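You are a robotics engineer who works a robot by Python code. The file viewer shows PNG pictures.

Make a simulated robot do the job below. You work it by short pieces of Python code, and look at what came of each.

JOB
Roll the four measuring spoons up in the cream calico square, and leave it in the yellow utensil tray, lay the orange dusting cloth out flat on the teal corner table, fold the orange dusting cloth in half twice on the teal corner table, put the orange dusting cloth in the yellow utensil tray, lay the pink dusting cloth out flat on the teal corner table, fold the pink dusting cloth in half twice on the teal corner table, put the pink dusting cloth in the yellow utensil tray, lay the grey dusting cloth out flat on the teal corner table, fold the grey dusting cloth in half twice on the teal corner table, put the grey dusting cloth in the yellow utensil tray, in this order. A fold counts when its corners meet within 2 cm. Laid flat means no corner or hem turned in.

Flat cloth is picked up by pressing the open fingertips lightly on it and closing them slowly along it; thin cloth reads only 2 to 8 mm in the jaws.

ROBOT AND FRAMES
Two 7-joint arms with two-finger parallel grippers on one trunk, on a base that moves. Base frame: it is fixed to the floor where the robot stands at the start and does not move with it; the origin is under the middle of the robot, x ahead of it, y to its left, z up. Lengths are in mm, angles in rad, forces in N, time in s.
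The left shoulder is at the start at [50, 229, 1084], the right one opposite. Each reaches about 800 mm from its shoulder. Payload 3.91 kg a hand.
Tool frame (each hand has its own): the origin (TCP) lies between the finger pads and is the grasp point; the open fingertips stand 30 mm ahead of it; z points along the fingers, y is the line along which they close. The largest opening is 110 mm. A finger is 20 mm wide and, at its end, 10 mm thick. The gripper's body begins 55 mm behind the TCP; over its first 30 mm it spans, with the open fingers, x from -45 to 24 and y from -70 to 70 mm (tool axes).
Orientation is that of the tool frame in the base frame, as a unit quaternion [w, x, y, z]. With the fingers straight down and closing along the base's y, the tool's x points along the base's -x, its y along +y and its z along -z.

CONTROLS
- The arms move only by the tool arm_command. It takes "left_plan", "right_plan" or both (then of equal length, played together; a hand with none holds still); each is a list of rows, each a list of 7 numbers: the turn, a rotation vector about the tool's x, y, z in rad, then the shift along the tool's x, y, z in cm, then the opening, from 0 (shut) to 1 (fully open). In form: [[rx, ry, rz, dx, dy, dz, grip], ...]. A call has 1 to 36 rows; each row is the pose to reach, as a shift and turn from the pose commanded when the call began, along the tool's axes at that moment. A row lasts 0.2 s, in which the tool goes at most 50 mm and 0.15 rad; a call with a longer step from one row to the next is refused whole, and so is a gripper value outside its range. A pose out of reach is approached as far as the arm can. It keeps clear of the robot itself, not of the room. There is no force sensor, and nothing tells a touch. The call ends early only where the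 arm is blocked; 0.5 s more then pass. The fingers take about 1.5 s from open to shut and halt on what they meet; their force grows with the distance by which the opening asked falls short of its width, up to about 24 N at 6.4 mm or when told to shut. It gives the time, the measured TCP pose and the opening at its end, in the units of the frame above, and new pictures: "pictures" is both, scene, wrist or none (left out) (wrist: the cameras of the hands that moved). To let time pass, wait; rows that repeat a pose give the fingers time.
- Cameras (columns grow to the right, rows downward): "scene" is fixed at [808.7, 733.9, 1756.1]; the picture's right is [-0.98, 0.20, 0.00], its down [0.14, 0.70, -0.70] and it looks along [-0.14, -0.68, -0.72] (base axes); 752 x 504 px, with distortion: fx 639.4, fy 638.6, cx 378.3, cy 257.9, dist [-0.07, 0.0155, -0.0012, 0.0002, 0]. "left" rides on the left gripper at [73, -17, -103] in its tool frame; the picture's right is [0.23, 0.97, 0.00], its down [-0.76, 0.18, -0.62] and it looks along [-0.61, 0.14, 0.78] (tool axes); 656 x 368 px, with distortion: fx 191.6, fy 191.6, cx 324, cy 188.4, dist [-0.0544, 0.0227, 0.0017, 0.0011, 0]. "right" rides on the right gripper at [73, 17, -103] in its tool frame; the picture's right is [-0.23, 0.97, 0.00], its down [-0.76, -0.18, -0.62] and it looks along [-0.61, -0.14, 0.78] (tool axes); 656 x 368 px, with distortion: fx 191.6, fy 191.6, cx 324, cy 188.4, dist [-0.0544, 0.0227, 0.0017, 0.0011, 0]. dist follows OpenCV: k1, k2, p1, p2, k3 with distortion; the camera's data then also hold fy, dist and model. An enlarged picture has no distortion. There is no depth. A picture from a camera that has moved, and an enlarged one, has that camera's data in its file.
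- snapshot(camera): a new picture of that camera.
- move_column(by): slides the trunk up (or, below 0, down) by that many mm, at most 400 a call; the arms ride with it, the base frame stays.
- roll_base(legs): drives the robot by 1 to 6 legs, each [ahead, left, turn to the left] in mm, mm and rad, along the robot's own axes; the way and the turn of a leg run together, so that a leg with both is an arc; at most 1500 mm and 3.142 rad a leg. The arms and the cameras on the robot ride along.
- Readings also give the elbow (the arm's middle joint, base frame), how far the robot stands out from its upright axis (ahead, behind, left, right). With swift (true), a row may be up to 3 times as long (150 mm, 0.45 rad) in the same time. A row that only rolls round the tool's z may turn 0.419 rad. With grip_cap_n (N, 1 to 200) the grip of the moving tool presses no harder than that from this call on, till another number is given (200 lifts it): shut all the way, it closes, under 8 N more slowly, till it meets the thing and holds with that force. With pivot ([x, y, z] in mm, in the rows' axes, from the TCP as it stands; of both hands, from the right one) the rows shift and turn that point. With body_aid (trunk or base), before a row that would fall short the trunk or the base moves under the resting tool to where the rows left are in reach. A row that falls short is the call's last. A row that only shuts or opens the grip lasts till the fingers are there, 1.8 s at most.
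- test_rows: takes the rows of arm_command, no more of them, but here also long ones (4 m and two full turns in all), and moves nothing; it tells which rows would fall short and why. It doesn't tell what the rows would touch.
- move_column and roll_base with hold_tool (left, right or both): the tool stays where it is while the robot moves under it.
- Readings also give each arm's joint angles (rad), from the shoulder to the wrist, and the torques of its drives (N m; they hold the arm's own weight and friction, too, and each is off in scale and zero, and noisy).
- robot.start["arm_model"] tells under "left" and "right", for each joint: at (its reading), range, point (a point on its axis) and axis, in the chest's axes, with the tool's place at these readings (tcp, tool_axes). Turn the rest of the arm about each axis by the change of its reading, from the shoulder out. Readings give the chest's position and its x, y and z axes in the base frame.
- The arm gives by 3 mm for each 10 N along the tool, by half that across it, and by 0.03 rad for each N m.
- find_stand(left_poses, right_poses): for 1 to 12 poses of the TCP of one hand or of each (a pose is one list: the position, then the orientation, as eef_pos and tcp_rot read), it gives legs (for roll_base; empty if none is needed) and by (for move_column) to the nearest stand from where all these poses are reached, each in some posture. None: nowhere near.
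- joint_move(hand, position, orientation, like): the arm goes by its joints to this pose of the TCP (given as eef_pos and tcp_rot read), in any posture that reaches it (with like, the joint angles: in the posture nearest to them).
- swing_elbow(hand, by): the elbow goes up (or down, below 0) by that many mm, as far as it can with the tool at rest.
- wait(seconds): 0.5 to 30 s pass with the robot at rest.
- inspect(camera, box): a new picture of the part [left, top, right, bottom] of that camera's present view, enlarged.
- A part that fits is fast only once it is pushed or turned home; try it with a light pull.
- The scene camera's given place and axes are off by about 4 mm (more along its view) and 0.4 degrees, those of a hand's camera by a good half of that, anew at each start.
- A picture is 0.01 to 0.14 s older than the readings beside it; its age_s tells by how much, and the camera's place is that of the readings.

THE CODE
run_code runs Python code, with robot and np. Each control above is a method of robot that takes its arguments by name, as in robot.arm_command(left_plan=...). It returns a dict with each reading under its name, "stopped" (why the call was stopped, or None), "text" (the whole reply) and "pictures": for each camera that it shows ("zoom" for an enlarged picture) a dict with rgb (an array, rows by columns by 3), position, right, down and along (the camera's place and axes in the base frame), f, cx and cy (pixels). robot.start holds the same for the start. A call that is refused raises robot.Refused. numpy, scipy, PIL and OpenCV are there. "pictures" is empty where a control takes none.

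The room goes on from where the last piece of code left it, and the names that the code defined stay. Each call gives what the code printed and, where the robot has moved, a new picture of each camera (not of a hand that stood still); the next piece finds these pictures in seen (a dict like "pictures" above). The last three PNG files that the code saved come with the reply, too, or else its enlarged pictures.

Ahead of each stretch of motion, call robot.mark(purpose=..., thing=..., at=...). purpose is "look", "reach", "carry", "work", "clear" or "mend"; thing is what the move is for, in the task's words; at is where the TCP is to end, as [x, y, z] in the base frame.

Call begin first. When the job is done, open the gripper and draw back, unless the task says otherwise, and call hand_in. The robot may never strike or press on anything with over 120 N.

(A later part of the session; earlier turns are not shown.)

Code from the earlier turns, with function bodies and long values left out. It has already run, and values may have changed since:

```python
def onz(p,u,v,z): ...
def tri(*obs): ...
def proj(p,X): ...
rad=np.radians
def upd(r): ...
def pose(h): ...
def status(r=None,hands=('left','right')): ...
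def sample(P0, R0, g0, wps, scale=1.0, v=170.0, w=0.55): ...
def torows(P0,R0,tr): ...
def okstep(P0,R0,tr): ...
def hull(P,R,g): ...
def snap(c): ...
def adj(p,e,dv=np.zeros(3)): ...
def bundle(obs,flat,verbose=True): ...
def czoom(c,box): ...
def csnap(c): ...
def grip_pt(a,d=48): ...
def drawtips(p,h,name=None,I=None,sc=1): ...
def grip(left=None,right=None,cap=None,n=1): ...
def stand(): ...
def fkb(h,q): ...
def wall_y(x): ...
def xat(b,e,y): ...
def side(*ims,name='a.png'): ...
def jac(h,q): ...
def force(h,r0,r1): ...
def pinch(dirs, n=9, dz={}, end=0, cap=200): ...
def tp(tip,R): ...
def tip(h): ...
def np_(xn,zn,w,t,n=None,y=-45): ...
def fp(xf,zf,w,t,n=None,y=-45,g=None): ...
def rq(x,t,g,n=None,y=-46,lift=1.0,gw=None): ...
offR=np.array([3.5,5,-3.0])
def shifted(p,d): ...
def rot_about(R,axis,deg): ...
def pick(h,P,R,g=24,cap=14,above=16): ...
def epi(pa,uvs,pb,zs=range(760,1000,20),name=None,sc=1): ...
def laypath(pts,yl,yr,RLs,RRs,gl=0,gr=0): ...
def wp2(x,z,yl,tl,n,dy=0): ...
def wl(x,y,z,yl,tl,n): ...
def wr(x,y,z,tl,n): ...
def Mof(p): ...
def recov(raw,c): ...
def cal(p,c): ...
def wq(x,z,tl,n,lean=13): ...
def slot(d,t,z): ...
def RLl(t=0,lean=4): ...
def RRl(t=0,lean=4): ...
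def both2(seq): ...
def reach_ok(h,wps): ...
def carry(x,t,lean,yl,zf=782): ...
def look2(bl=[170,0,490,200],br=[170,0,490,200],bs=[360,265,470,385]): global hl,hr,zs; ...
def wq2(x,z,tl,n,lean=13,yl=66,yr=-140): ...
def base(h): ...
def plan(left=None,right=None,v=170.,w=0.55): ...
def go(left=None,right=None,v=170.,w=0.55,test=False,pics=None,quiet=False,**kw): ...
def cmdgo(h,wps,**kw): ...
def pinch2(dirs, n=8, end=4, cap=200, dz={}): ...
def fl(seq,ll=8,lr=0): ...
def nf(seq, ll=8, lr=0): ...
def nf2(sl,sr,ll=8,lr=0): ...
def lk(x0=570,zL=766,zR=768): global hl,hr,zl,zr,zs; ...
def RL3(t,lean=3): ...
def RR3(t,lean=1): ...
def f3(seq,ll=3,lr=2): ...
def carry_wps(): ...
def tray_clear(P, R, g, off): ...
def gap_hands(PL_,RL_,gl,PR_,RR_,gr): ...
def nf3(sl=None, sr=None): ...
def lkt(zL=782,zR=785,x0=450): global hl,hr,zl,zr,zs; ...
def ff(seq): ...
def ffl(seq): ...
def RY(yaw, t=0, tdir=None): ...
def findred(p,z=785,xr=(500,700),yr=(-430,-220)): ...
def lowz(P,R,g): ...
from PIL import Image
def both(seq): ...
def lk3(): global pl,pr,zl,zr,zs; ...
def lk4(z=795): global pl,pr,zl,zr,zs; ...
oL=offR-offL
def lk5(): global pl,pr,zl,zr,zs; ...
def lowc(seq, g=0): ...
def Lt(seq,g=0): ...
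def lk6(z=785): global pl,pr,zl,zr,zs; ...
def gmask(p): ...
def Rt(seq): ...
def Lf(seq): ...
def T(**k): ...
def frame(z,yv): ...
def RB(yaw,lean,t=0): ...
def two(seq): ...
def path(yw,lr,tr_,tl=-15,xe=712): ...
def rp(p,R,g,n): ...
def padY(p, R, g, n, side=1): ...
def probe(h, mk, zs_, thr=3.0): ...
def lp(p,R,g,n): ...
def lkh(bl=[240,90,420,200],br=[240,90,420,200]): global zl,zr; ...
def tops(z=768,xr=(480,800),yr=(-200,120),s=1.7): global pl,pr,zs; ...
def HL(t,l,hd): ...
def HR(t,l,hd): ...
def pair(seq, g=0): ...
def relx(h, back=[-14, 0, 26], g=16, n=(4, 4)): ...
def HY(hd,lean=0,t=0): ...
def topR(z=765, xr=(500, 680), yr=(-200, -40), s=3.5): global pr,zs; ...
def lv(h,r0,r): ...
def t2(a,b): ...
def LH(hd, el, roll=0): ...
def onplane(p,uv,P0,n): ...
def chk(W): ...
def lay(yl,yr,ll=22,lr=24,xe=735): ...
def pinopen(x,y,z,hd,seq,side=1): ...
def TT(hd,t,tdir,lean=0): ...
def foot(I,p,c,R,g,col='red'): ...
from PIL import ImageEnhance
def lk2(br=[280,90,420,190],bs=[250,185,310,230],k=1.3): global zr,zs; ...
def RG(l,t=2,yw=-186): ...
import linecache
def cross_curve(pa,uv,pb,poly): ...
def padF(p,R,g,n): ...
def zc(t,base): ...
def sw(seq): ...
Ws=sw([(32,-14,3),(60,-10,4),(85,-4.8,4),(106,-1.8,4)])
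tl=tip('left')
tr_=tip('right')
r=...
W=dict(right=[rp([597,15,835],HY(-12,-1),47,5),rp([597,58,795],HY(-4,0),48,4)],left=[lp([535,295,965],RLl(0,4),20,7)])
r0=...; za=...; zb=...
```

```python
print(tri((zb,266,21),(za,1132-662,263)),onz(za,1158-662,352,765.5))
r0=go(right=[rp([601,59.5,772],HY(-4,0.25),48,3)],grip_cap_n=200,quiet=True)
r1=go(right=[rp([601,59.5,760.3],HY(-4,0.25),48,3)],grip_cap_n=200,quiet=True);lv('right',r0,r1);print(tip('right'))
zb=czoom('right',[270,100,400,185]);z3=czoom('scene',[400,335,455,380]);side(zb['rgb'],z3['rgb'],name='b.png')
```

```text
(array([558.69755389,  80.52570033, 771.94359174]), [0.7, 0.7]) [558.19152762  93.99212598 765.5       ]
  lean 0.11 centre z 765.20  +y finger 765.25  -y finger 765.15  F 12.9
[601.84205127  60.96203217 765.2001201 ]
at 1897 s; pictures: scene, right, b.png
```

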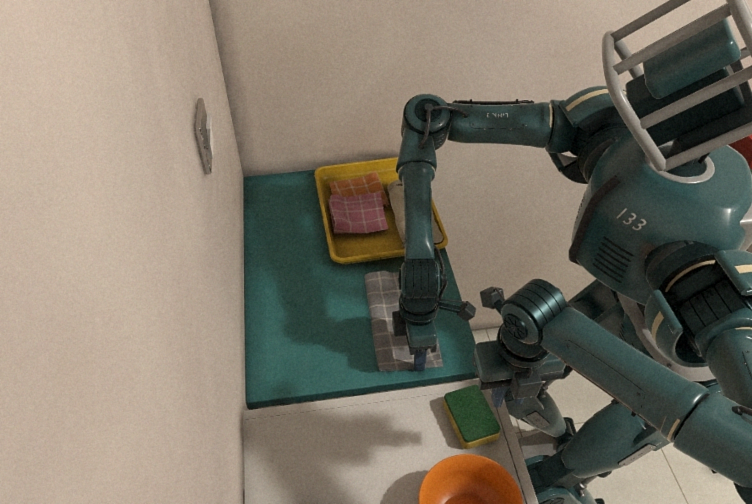

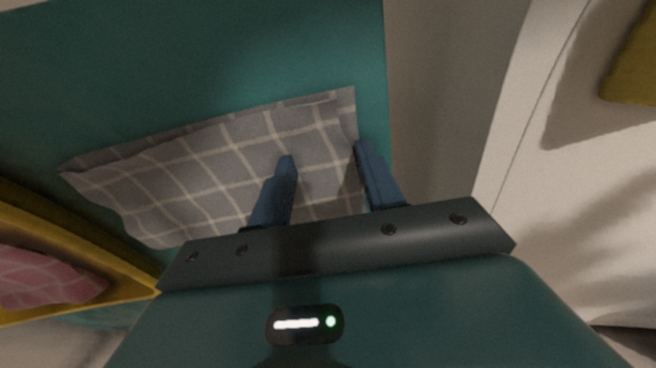

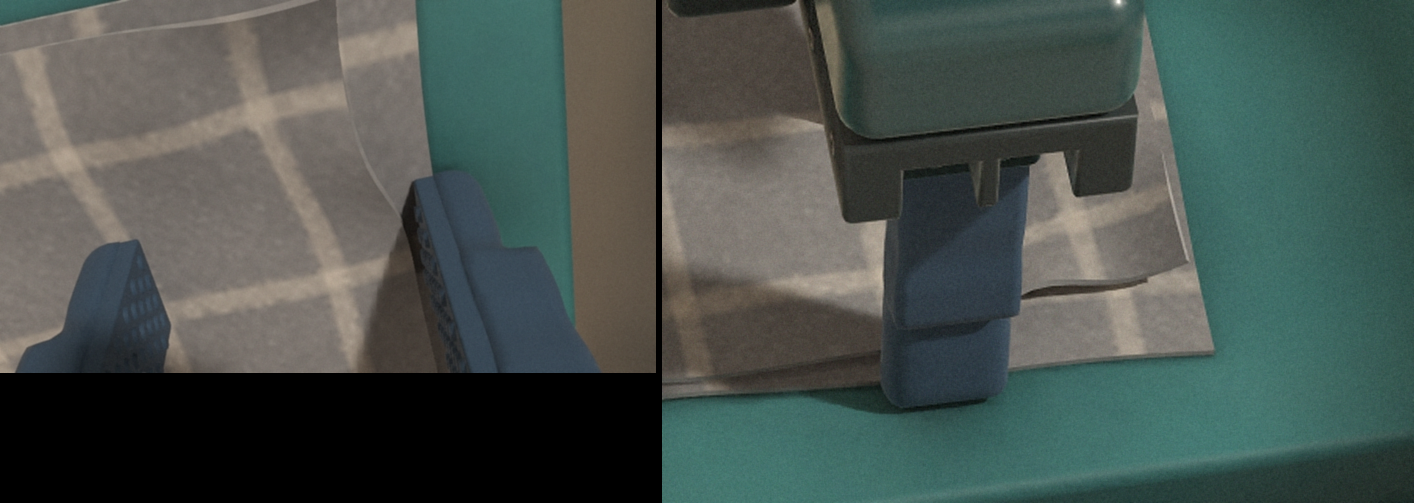

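```python
robot.mark(purpose='work',thing='fold the grey dusting cloth in half again',at=[585,-115,815])
def cs(g,l): return rp([601-(48-g)*0.15*0.07,59.5-(48-g)*0.15,760.3],HY(-4,l),g,1)[:3]
r2=go(right=[cs(26,0.3)+(7,)],grip_cap_n=200,quiet=True);lv('right',r0,r2)
zb=czoom('right',[260,90,400,185]);z3=czoom('scene',[390,325,460,380]);side(zb['rgb'],z3['rgb'],name='b.png')
```

```text
lean 0.22 centre z 765.20  +y finger 765.26  -y finger 765.14  F 10.5
at 1900 s; pictures: scene, right, b.png
```

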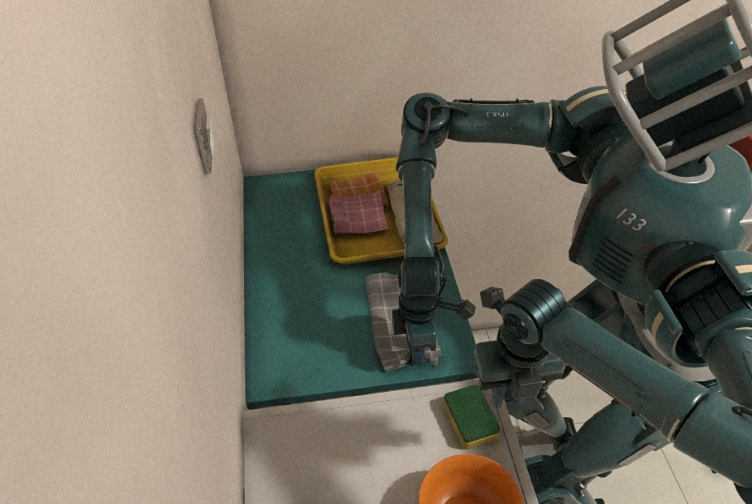

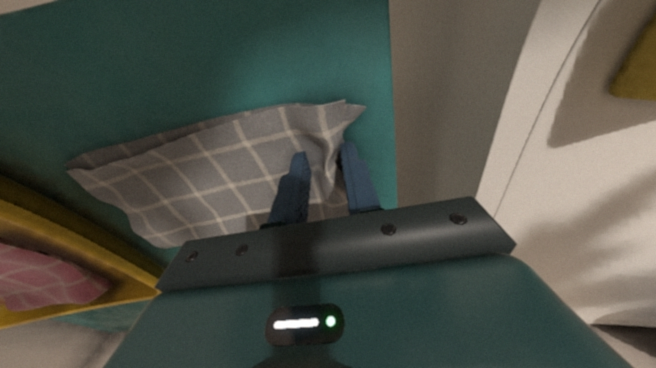

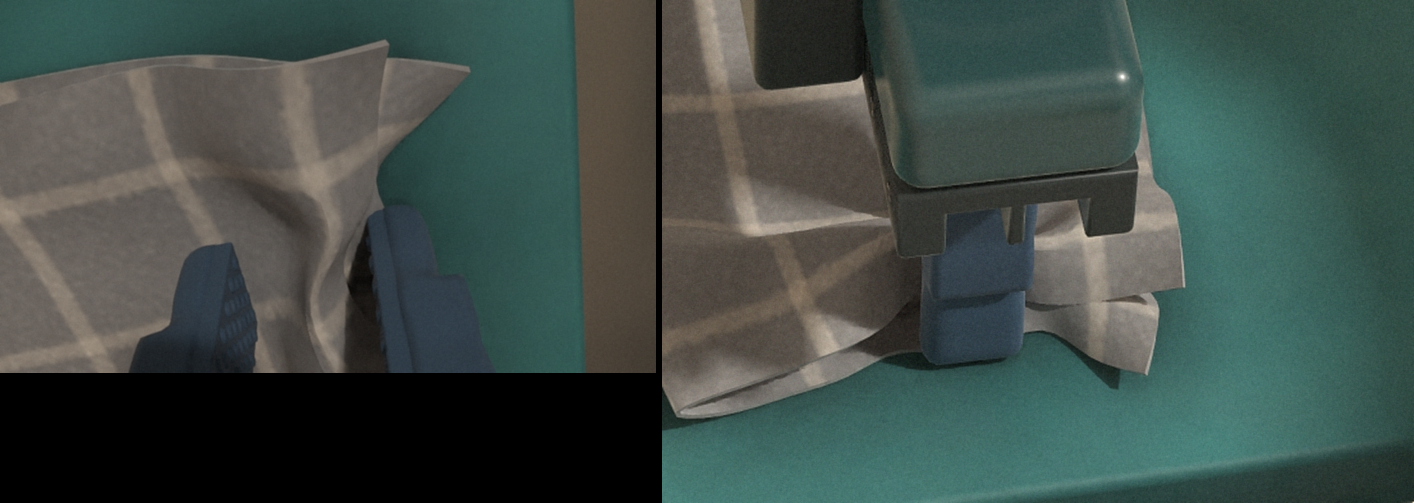

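```python
r2=go(right=[cs(14,0.3)+(4,),cs(7,0.3)+(2,)],grip_cap_n=200,quiet=True);lv('right',r0,r2)
r=pinch2({'right':[0,0,0]},n=2,end=0,cap=7)
r=go(right=[rp([600,50,790],HY(-4,0),0,4)],grip_cap_n=7)
zb=czoom('right',[260,80,410,185]);z3=czoom('scene',[370,310,460,380]);side(zb['rgb'],z3['rgb'],name='b.png')
topR(765.5,(510,700),(-180,110),2.5)
```

```text
lean 0.46 centre z 765.20  +y finger 765.25  -y finger 765.15  F 9.8
t 1903.9 stopped: None
  right [601.4, 55.4, 795.1] z [ 0.01  0.01 -1.  ] x [-1.    0.07 -0.01] w 3.9 elb [ 528. -213. 1104.] q [ 1.66  0.23 -2.    1.68 -1.53  1.15 -1.69]
t 1905.1 stopped: None
  right [600.2, 51.3, 820.7] z [ 0.  0. -1.] x [-1.    0.07 -0.  ] w 3.9 elb [ 525. -219. 1119.] q [ 1.71  0.26 -1.97  1.71 -1.49  1.2  -1.7 ]
at 1905 s; pictures: scene, right, b.png, a.png
```

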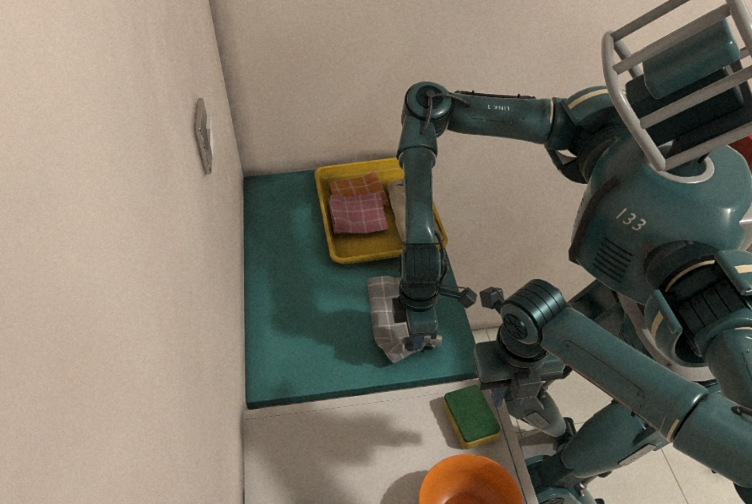

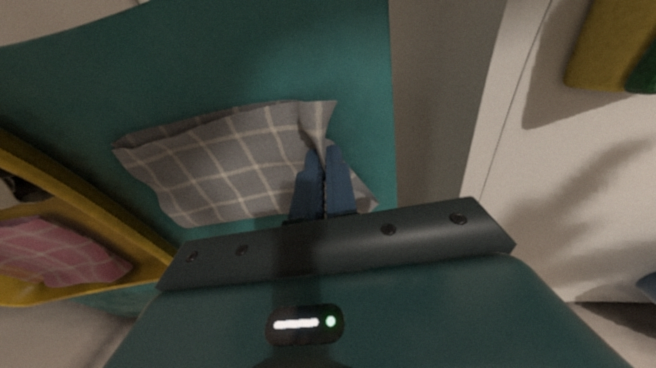

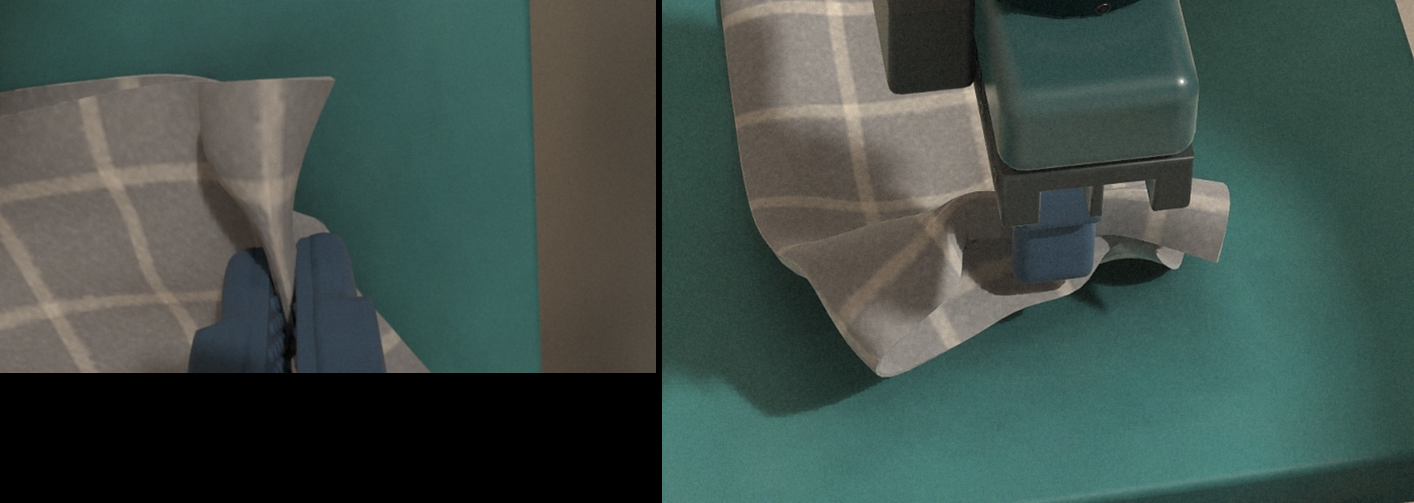

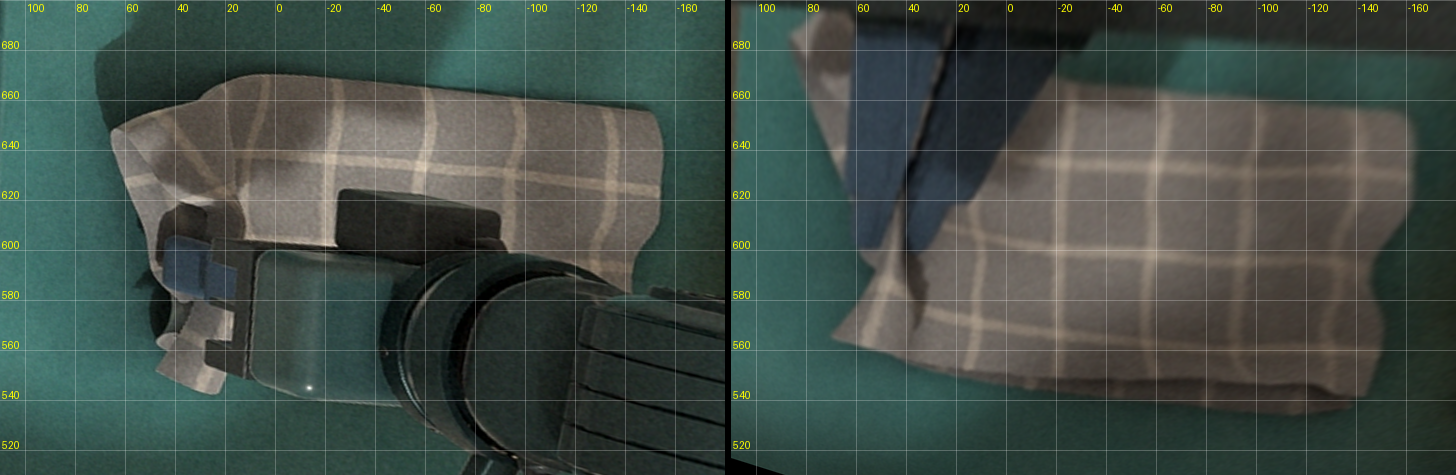

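```python
W=[rp([597,27,822],HY(-4,6),0,4),rp([592,-15,835],HY(-4,16),0,4),rp([587,-55,825],HY(-4.5,26),0,4),rp([584,-86,796],HY(-5,32),0,4)]
tr,n=plan(None,W);print(min((tray_clear(*b,offR+np.array([-15,0,0])) for b in tr['right']),key=lambda q:q[0]))
if T(right=W):
    r=go(right=W,grip_cap_n=7)
    topR(767,(500,700),(-180,50),2.6)
    z1=czoom('scene',[350,255,440,340]);z2=czoom('right',[230,70,430,200]);side(z1['rgb'],z2['rgb'],name='b.png')
```

```text
(25.7, array([ 605., -100.,  794.]))
t 1908.6 stopped: None
  right [583.6, -101.1, 821.6] z [ 0.05  0.53 -0.85] x [-1.    0.09 -0.  ] w 3.9 elb [ 382. -414. 1074.] q [ 1.54  1.06 -1.87  1.98 -1.32  0.84 -2.36]
at 1909 s; pictures: scene, right, a.png, b.png
```

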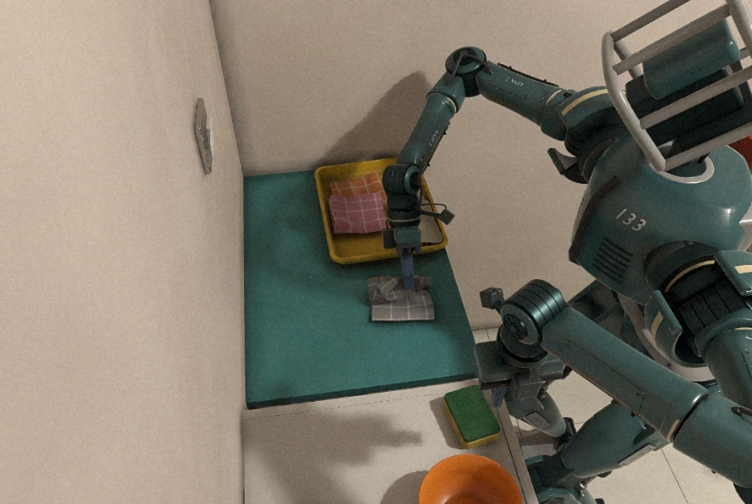

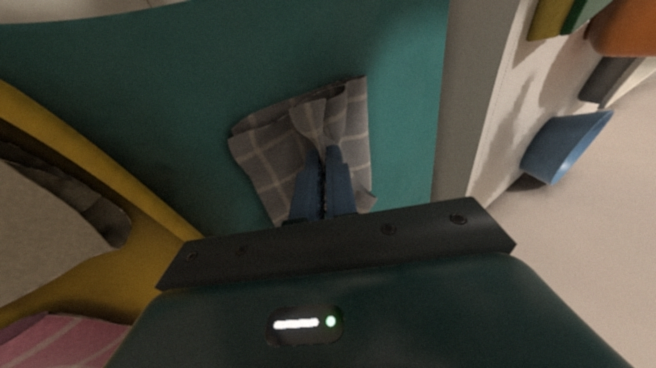

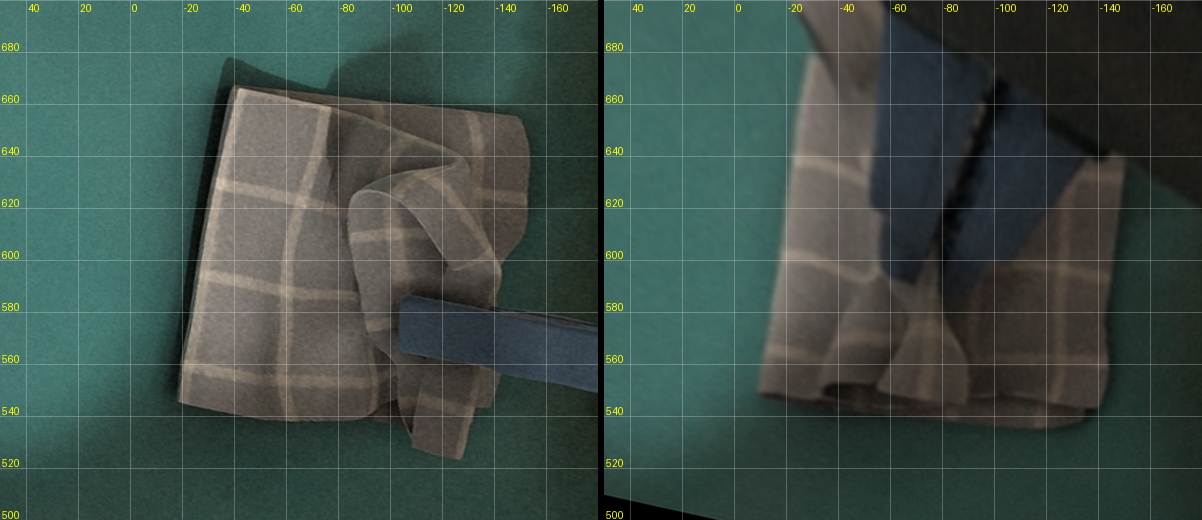

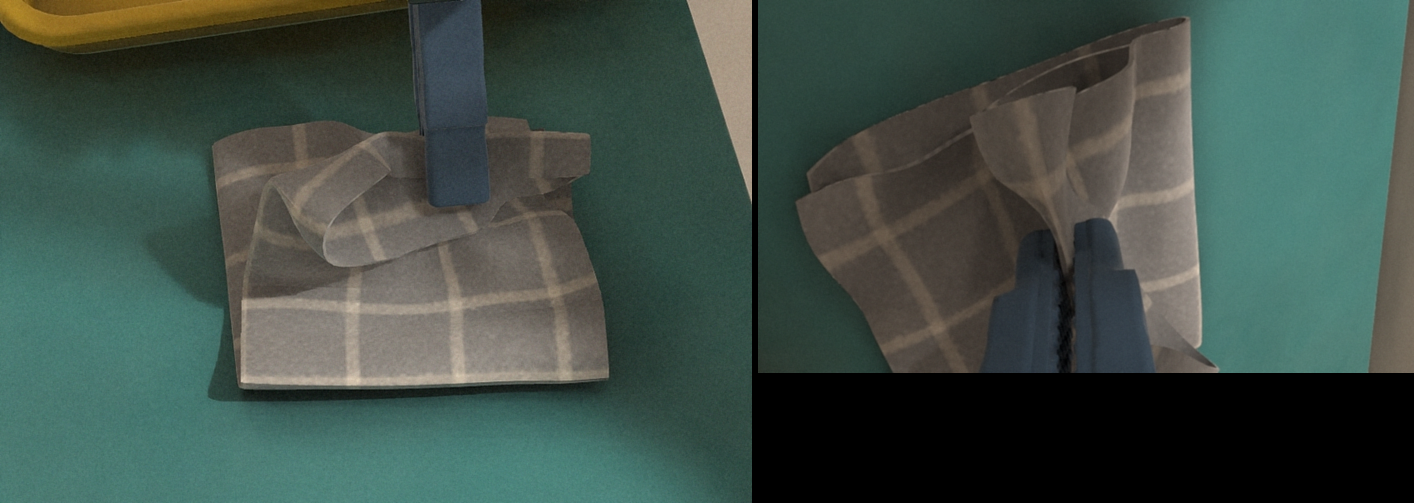

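```python
R=HY(-3,34)
W0=[rp([588,-97,786],R,0,3)]
W=[padY([588,-97,788],R,22,5,1),padY([587,-119,792],R,24,4,1),padY([586,-142,808],HY(-3,28),24,3,1),rp([586,-135,850],HY(-3,8),24,4),rp([590,-70,862],HY(-3,0),20,4)]
tr,n=plan(None,W0+W);print(min((tray_clear(*b,offR+np.array([-15,0,0])) for b in tr['right']),key=lambda q:q[0]))
if T(right=W0+W):
    r=go(right=W0,grip_cap_n=7,quiet=True)
    robot.mark(purpose='clear',thing='grey dusting cloth',at=[590,-70,892])
    r=go(right=W,grip_cap_n=200)
    topR(767,(500,700),(-180,50),2.6)
    z1=shifted(czoom('scene',[350,255,440,340]),offR);z2=czoom('right',[210,70,390,190]);side(z1['rgb'],z2['rgb'],name='b.png')
```

```text
(5.1, array([ 608., -129.,  773.]))
t 1914.0 stopped: None
  right [590.2, -68.5, 892.4] z [ 0.    0.01 -1.  ] x [-1.    0.06  0.  ] w 20.7 elb [ 464. -336. 1140.] q [ 1.81  0.68 -1.87  1.96 -1.45  1.36 -1.89]
at 1914 s; pictures: scene, right, a.png, b.png
```

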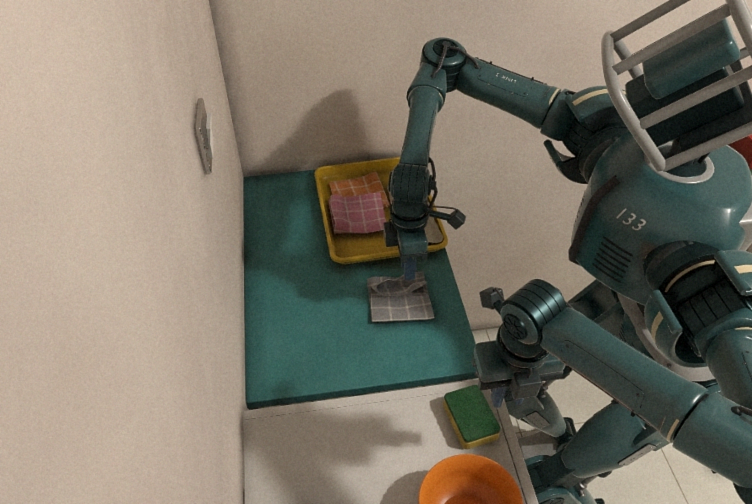

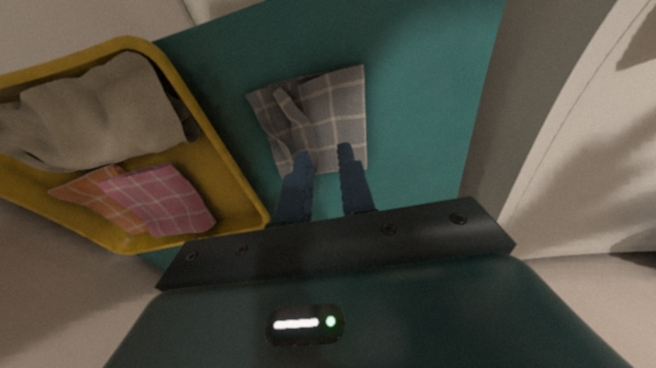

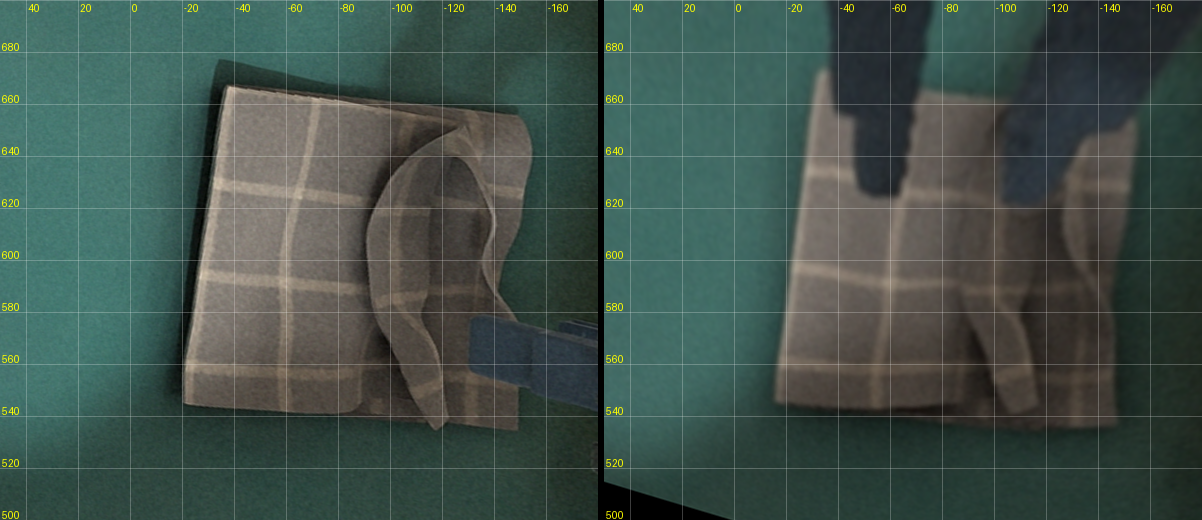

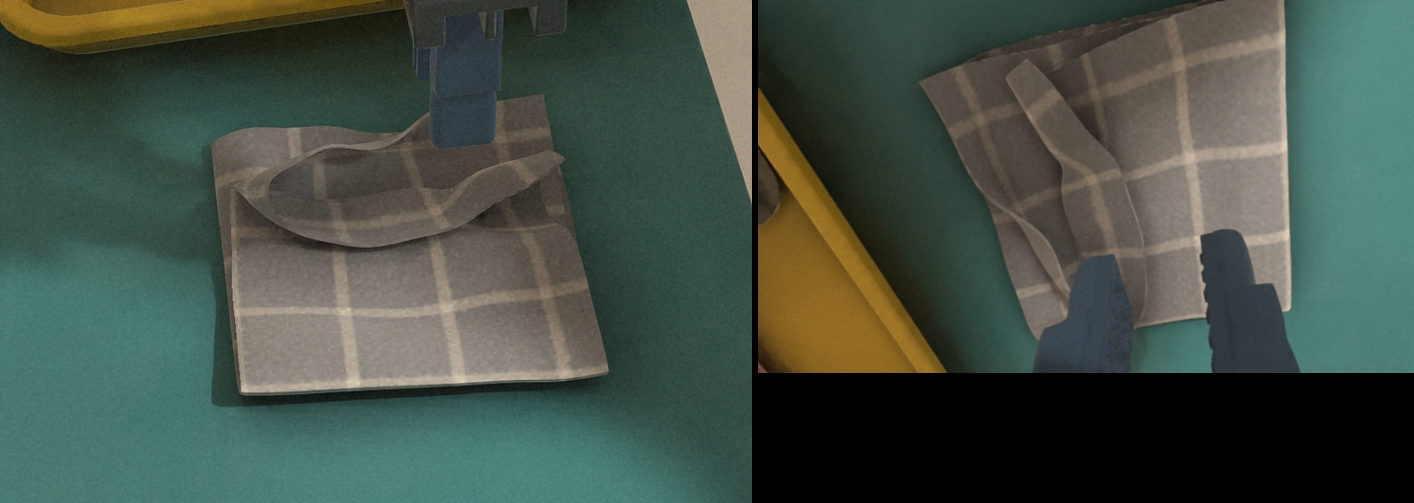

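```python
robot.mark(purpose='mend',thing='fold the grey dusting cloth in half again',at=[588,-93,797])
def zz(l): return 762.6+10*np.sin(rad(abs(l)))
r0=go(right=[padY([590,-44,815],HY(-5,-10),6,4),padY([590,-43,781],HY(-5,-12),4,3)],grip_cap_n=200,quiet=True)
r1=go(right=[padY([590,-43,zz(-12)],HY(-5,-12),4,3)],quiet=True);lv('right',r0,r1)
r1=go(right=[padY([590,-43,zz(l)],HY(-5,l),g,n) for g,l,n in[(25,-12,3),(48,-7.5,3),(72,-3.4,4),(102,-1.4,4)]],quiet=True);lv('right',r0,r1)
z1=shifted(czoom('scene',[350,255,440,340]),offR);z2=czoom('right',[190,60,430,210]);side(z1['rgb'],z2['rgb'],name='b.png')
```

```text
lean -11.72 centre z 769.63  +y finger 768.62  -y finger 770.63  F 13.8
  lean -0.34 centre z 768.00  +y finger 767.68  -y finger 768.32  F 14.9
at 1920 s; pictures: scene, right, b.png
```

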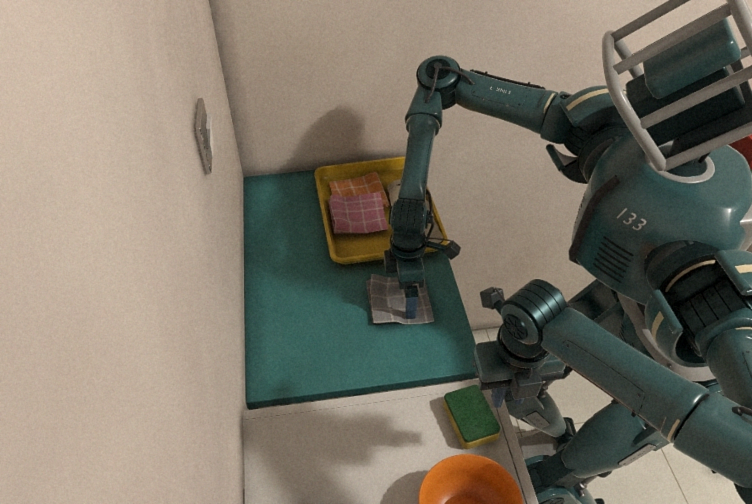

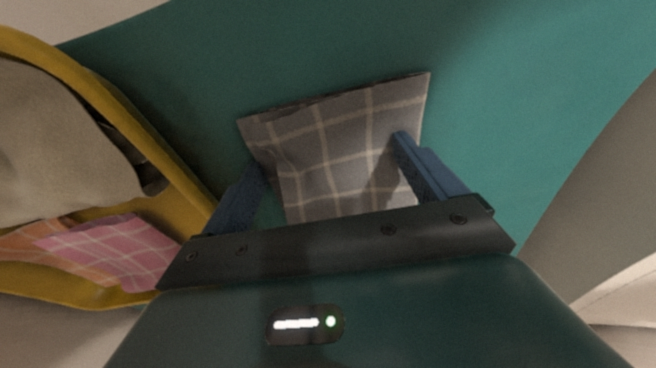

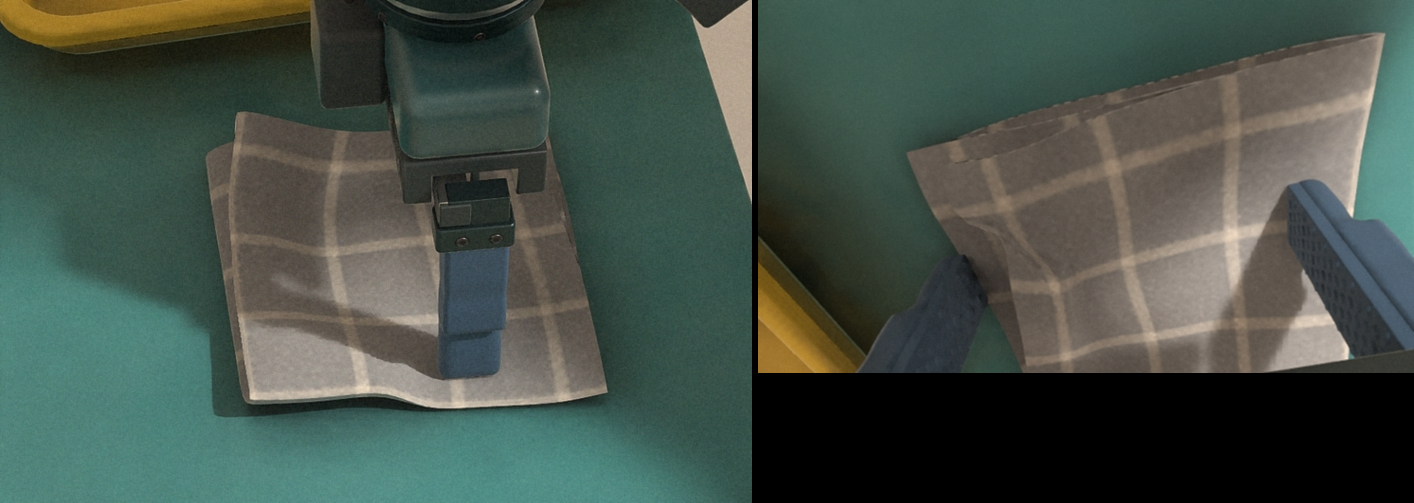

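```python
robot.mark(purpose='clear',thing='grey dusting cloth',at=[596,-45,870])
t_=tip('right')
r=go(right=[rp(t_+[0,0,20],HY(-5,-1),102,2),rp([592,-70,822],HY(-5,0),72,4),rp([598,-45,840],HY(-6,0),50,3)],grip_cap_n=200)
robot.wait(seconds=2.5)
topR(768,(510,690),(-180,10),3.0)
z1=shifted(czoom('scene',[400,255,445,295]),offR);z2=czoom('right',[190,70,270,135]);side(z1['rgb'],ImageEnhance.Brightness(Image.fromarray(z2['rgb'])).enhance(1.4),name='b.png')
```

```text
t 1922.1 stopped: None
  right [598.3, -43.2, 870.8] z [-0. -0. -1.] x [-0.99  0.1  -0.  ] w 49.9 elb [ 484. -310. 1136.] q [ 1.78  0.58 -1.9   1.9  -1.47  1.31 -1.8 ]
at 1925 s; pictures: scene, right, a.png, b.png
```

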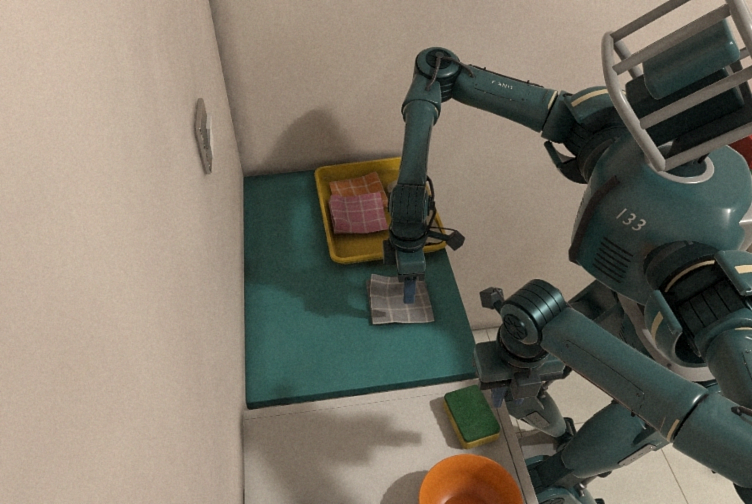

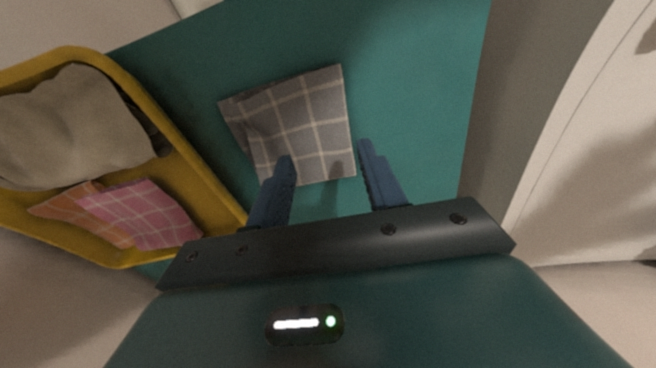

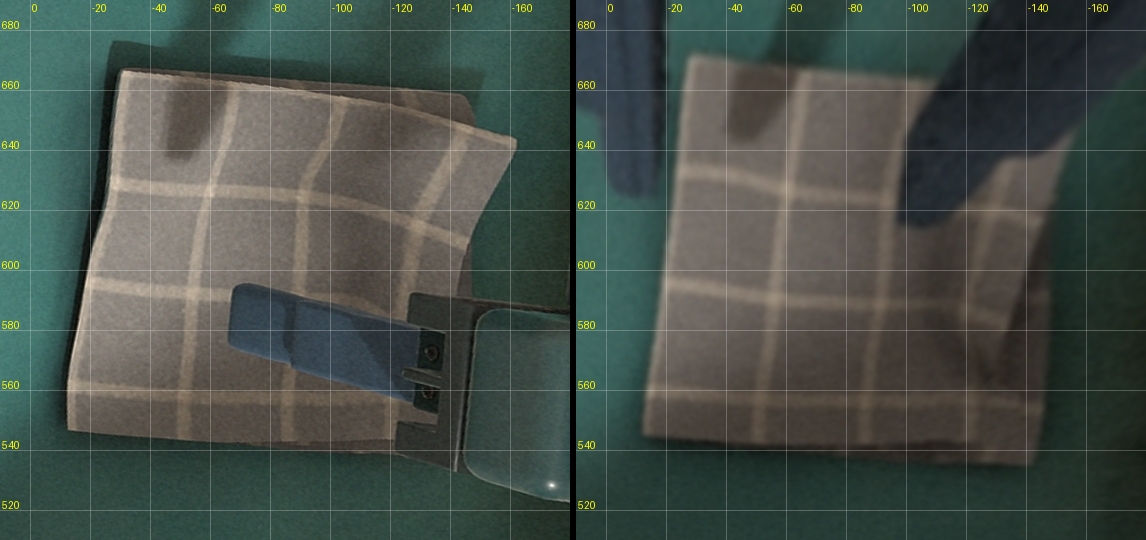

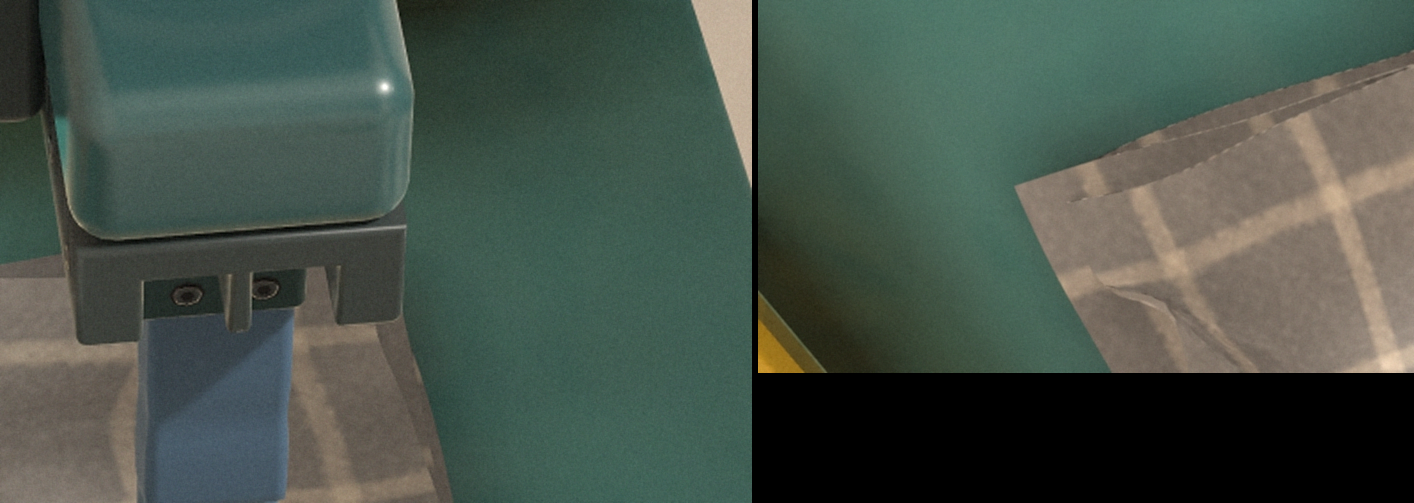

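```python
z1=shifted(czoom('scene',[358,262,410,305]),offR);z2=czoom('right',[205,85,305,200]);side(z1['rgb'],ImageEnhance.Brightness(Image.fromarray(z2['rgb'])).enhance(1.4),name='b.png')
pl=csnap('left');print(proj(shifted(pl,oL),[[650,-150,770],[540,-140,770]]))
z3=czoom('right',[210,90,280,160]);ImageEnhance.Contrast(ImageEnhance.Brightness(Image.fromarray(z3['rgb'])).enhance(1.5)).enhance(1.6).resize((1312,746)).save('c.png')
```

```text
[[  -84829.8910952  -1245539.68870831]
 [   24128.27869658  -166459.94806477]]
at 1925 s; pictures: b.png, c.png
```

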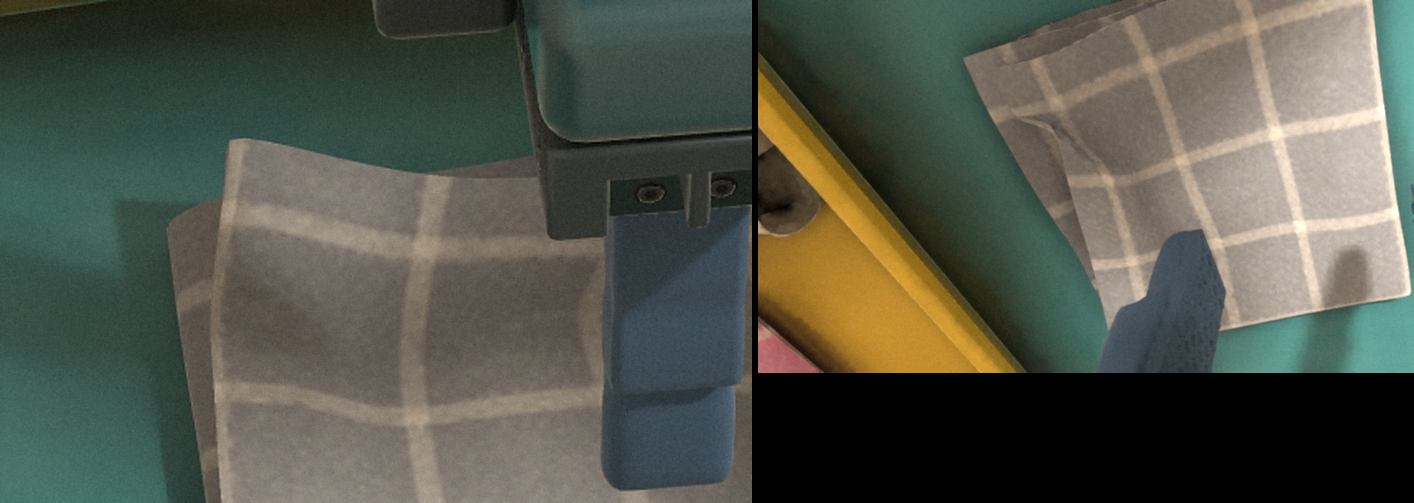

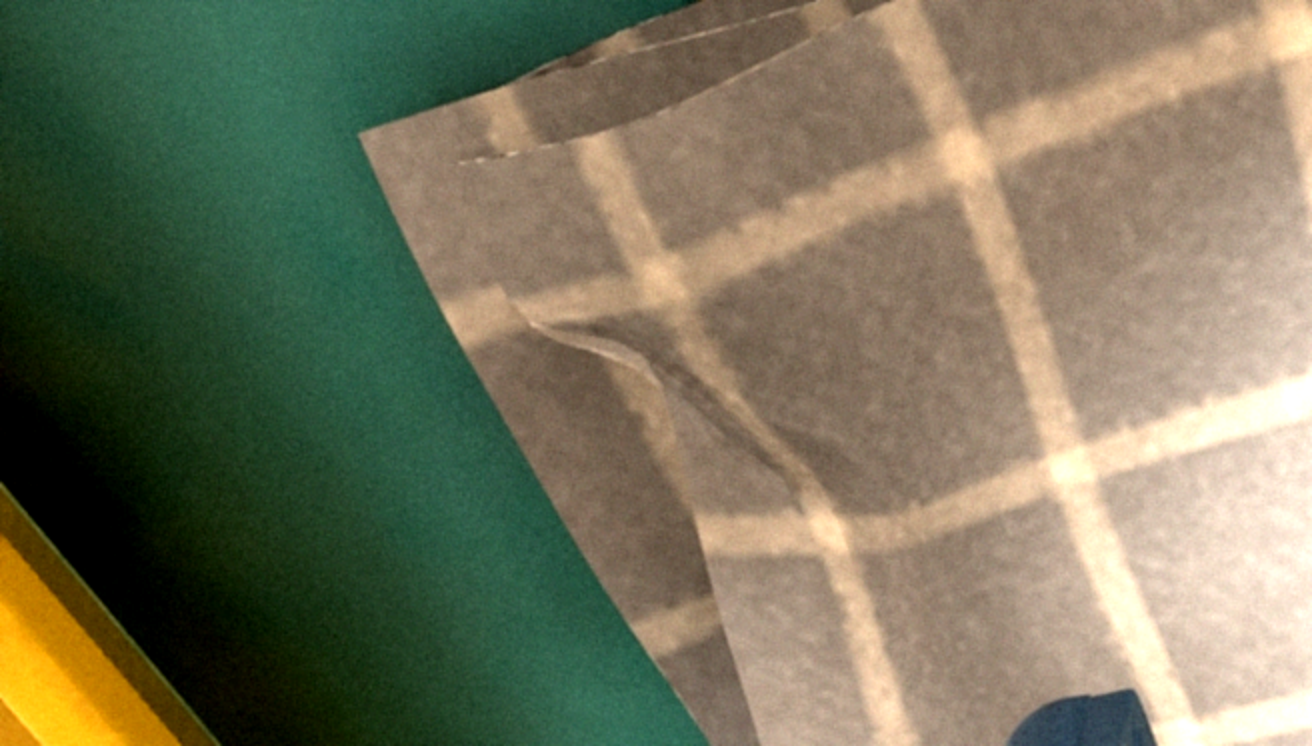

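```python
a=tri((z1,437,177),(z2,1093-758,265));b=tri((z1,422,245),(z2,1128-758,260));print(a,b)
for z in(772,776,780,785,790,795):
    c=onz(z1,232,140,z);print(z,c.round(1),'to edge point %.1f'%np.linalg.norm(c-a[0]))
print('lower fold corner',[onz(z1,170,222,z).round(1) for z in(766,768)])
print('top',onz(z3,455/2,160/2,769).round(1),'second',onz(z3,358/2,133/2,768).round(1),'lower edge',onz(z3,530/2,75/2,765).round(1),onz(z3,610/2,35/2,765).round(1))
```

```text
(array([ 611.37158035, -136.51435519,  778.99747002]), [0.9, 0.9]) (array([ 616.34093031, -125.97322287,  773.41091642]), [0.8, 0.8])
772 [ 643.8 -157.9  772. ] to edge point 39.5
776 [ 644.5 -154.3  776. ] to edge point 37.7
780 [ 645.2 -150.6  780. ] to edge point 36.7
785 [ 646.1 -146.1  785. ] to edge point 36.5
790 [ 646.9 -141.5  790. ] to edge point 37.5
795 [ 647.8 -136.9  795. ] to edge point 39.8
lower fold corner [array([ 657.5, -146. ,  766. ]), array([ 657.9, -144.3,  768. ])]
top [ 540.8 -133.6  769. ] second [ 535.6 -141.7  768. ] lower edge [ 536.9 -123.9  765. ] [ 536.5 -114.3  765. ]
at 1925 s; pictures: none, as the robot has not moved
```

```python
robot.mark(purpose='work',thing='fold the grey dusting cloth in half again',at=[641,-138,795])
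R=HY(-6,0)
r0=go(right=[rp([634,-120,815],R,10,5),rp([640,-135,792],R,4,2),rp([641,-138,776],R,3,2)],grip_cap_n=200,quiet=True)
r1=go(right=[rp([641,-138,763],R,3,3),rp([641,-138,763],R,3,3)],quiet=True);lv('right',r0,r1)
robot.mark(purpose='clear',thing='grey dusting cloth',at=[608,-48,850])
r=go(right=[rp([641,-138,785],R,5,2),rp([625,-95,815],HY(-7,-1),30,4),rp([607,-45,820],HY(-8,-1.2),52,3)],grip_cap_n=200)
robot.wait(seconds=2.5)
topR(768,(510,690),(-180,10),3.0)
z1=shifted(czoom('scene',[358,262,410,305]),offR);z2=czoom('right',[180,85,300,215]);side(z1['rgb'],ImageEnhance.Brightness(Image.fromarray(z2['rgb'])).enhance(1.4),name='b.png')
```

```text
lean 0.00 centre z 768.00  +y finger 768.00  -y finger 768.00  F 14.8
t 1930.6 stopped: None
  right [607.1, -43.2, 850.2] z [-0.   -0.02 -1.  ] x [-0.99  0.14 -0.  ] w 52.4 elb [ 490. -303. 1126.] q [ 1.74  0.55 -1.93  1.85 -1.5   1.3  -1.78]
at 1933 s; pictures: scene, right, a.png, b.png
```

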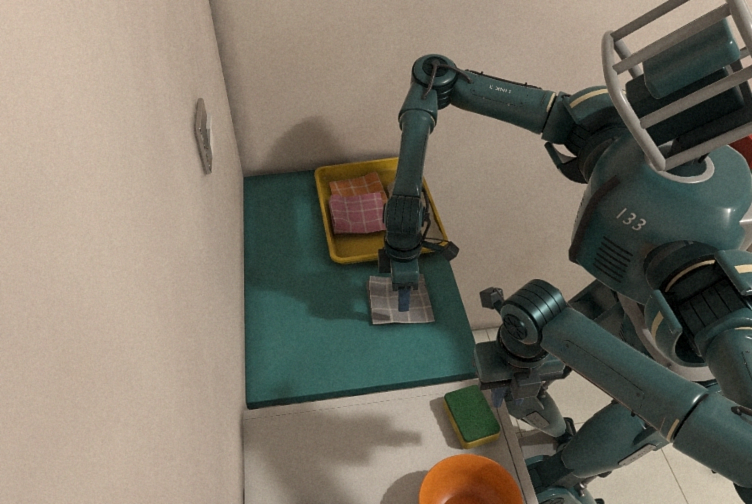

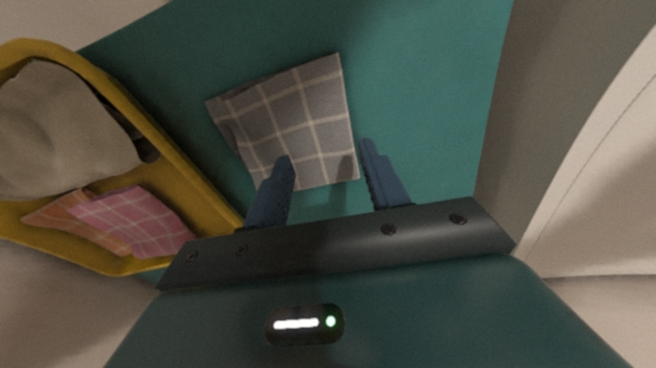

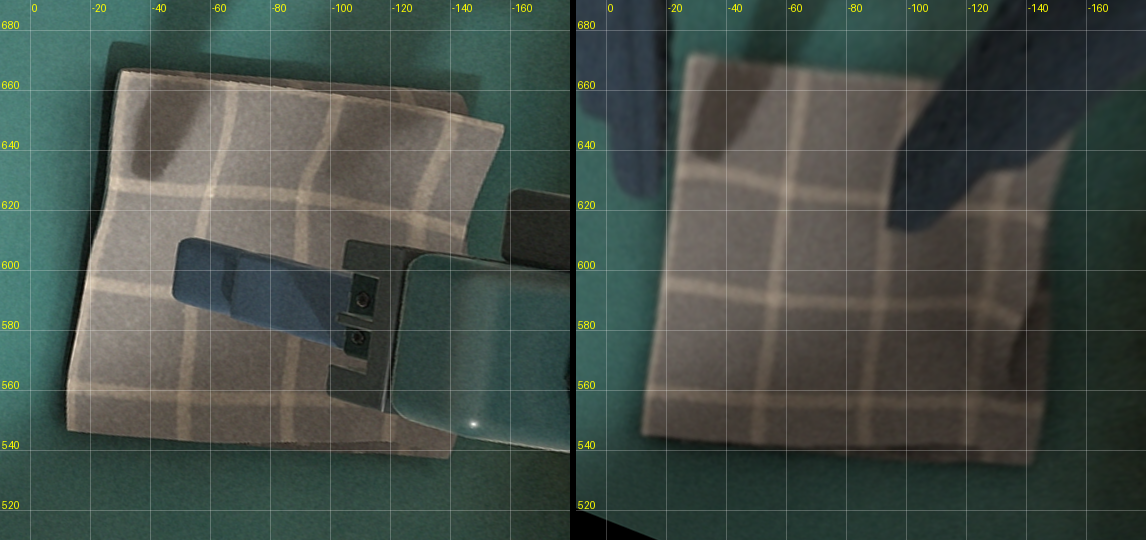

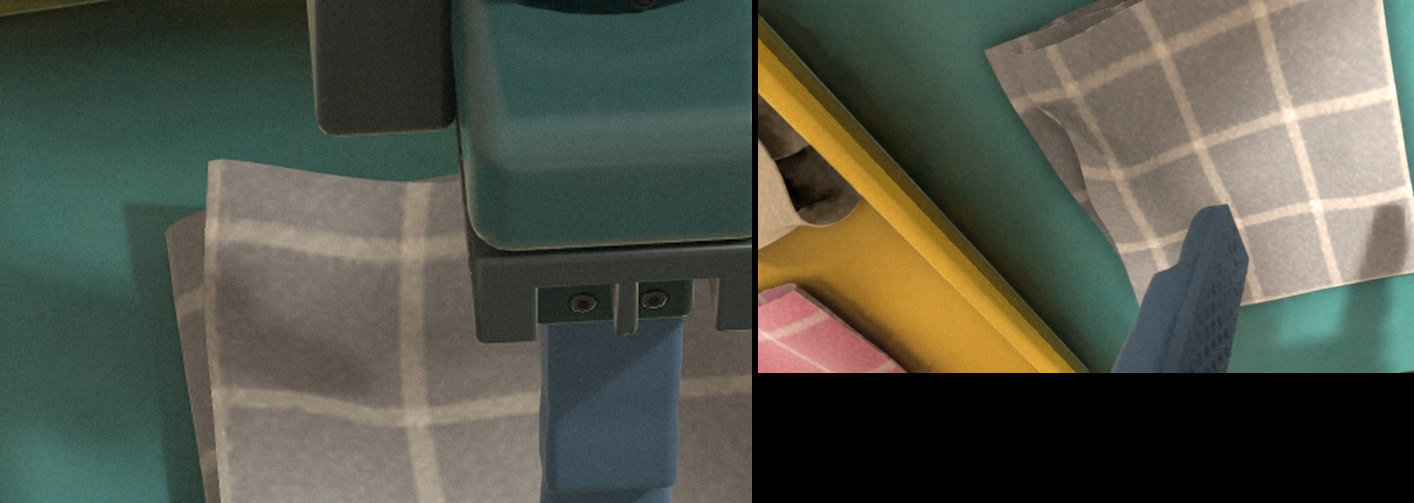

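```python
robot.mark(purpose='reach',thing='grey dusting cloth',at=[605,-34,793])
def pk(g,l,z,n): return padY([602,-52.3,z],HY(-7.5,l),g,n,-1)
r0=go(right=[pk(38,-3.5,795,3),pk(33,-3.8,778,2)],grip_cap_n=200,quiet=True)
r1=go(right=[pk(33,-3.8,763.2,3)],quiet=True);lv('right',r0,r1)
z1=czoom('scene',[375,295,430,335]);z2=czoom('right',[270,100,400,195]);side(z1['rgb'],z2['rgb'],name='b.png')
```

```text
lean -3.68 centre z 765.16  +y finger 763.91  -y finger 766.41  F 11.5
at 1936 s; pictures: scene, right, b.png
```

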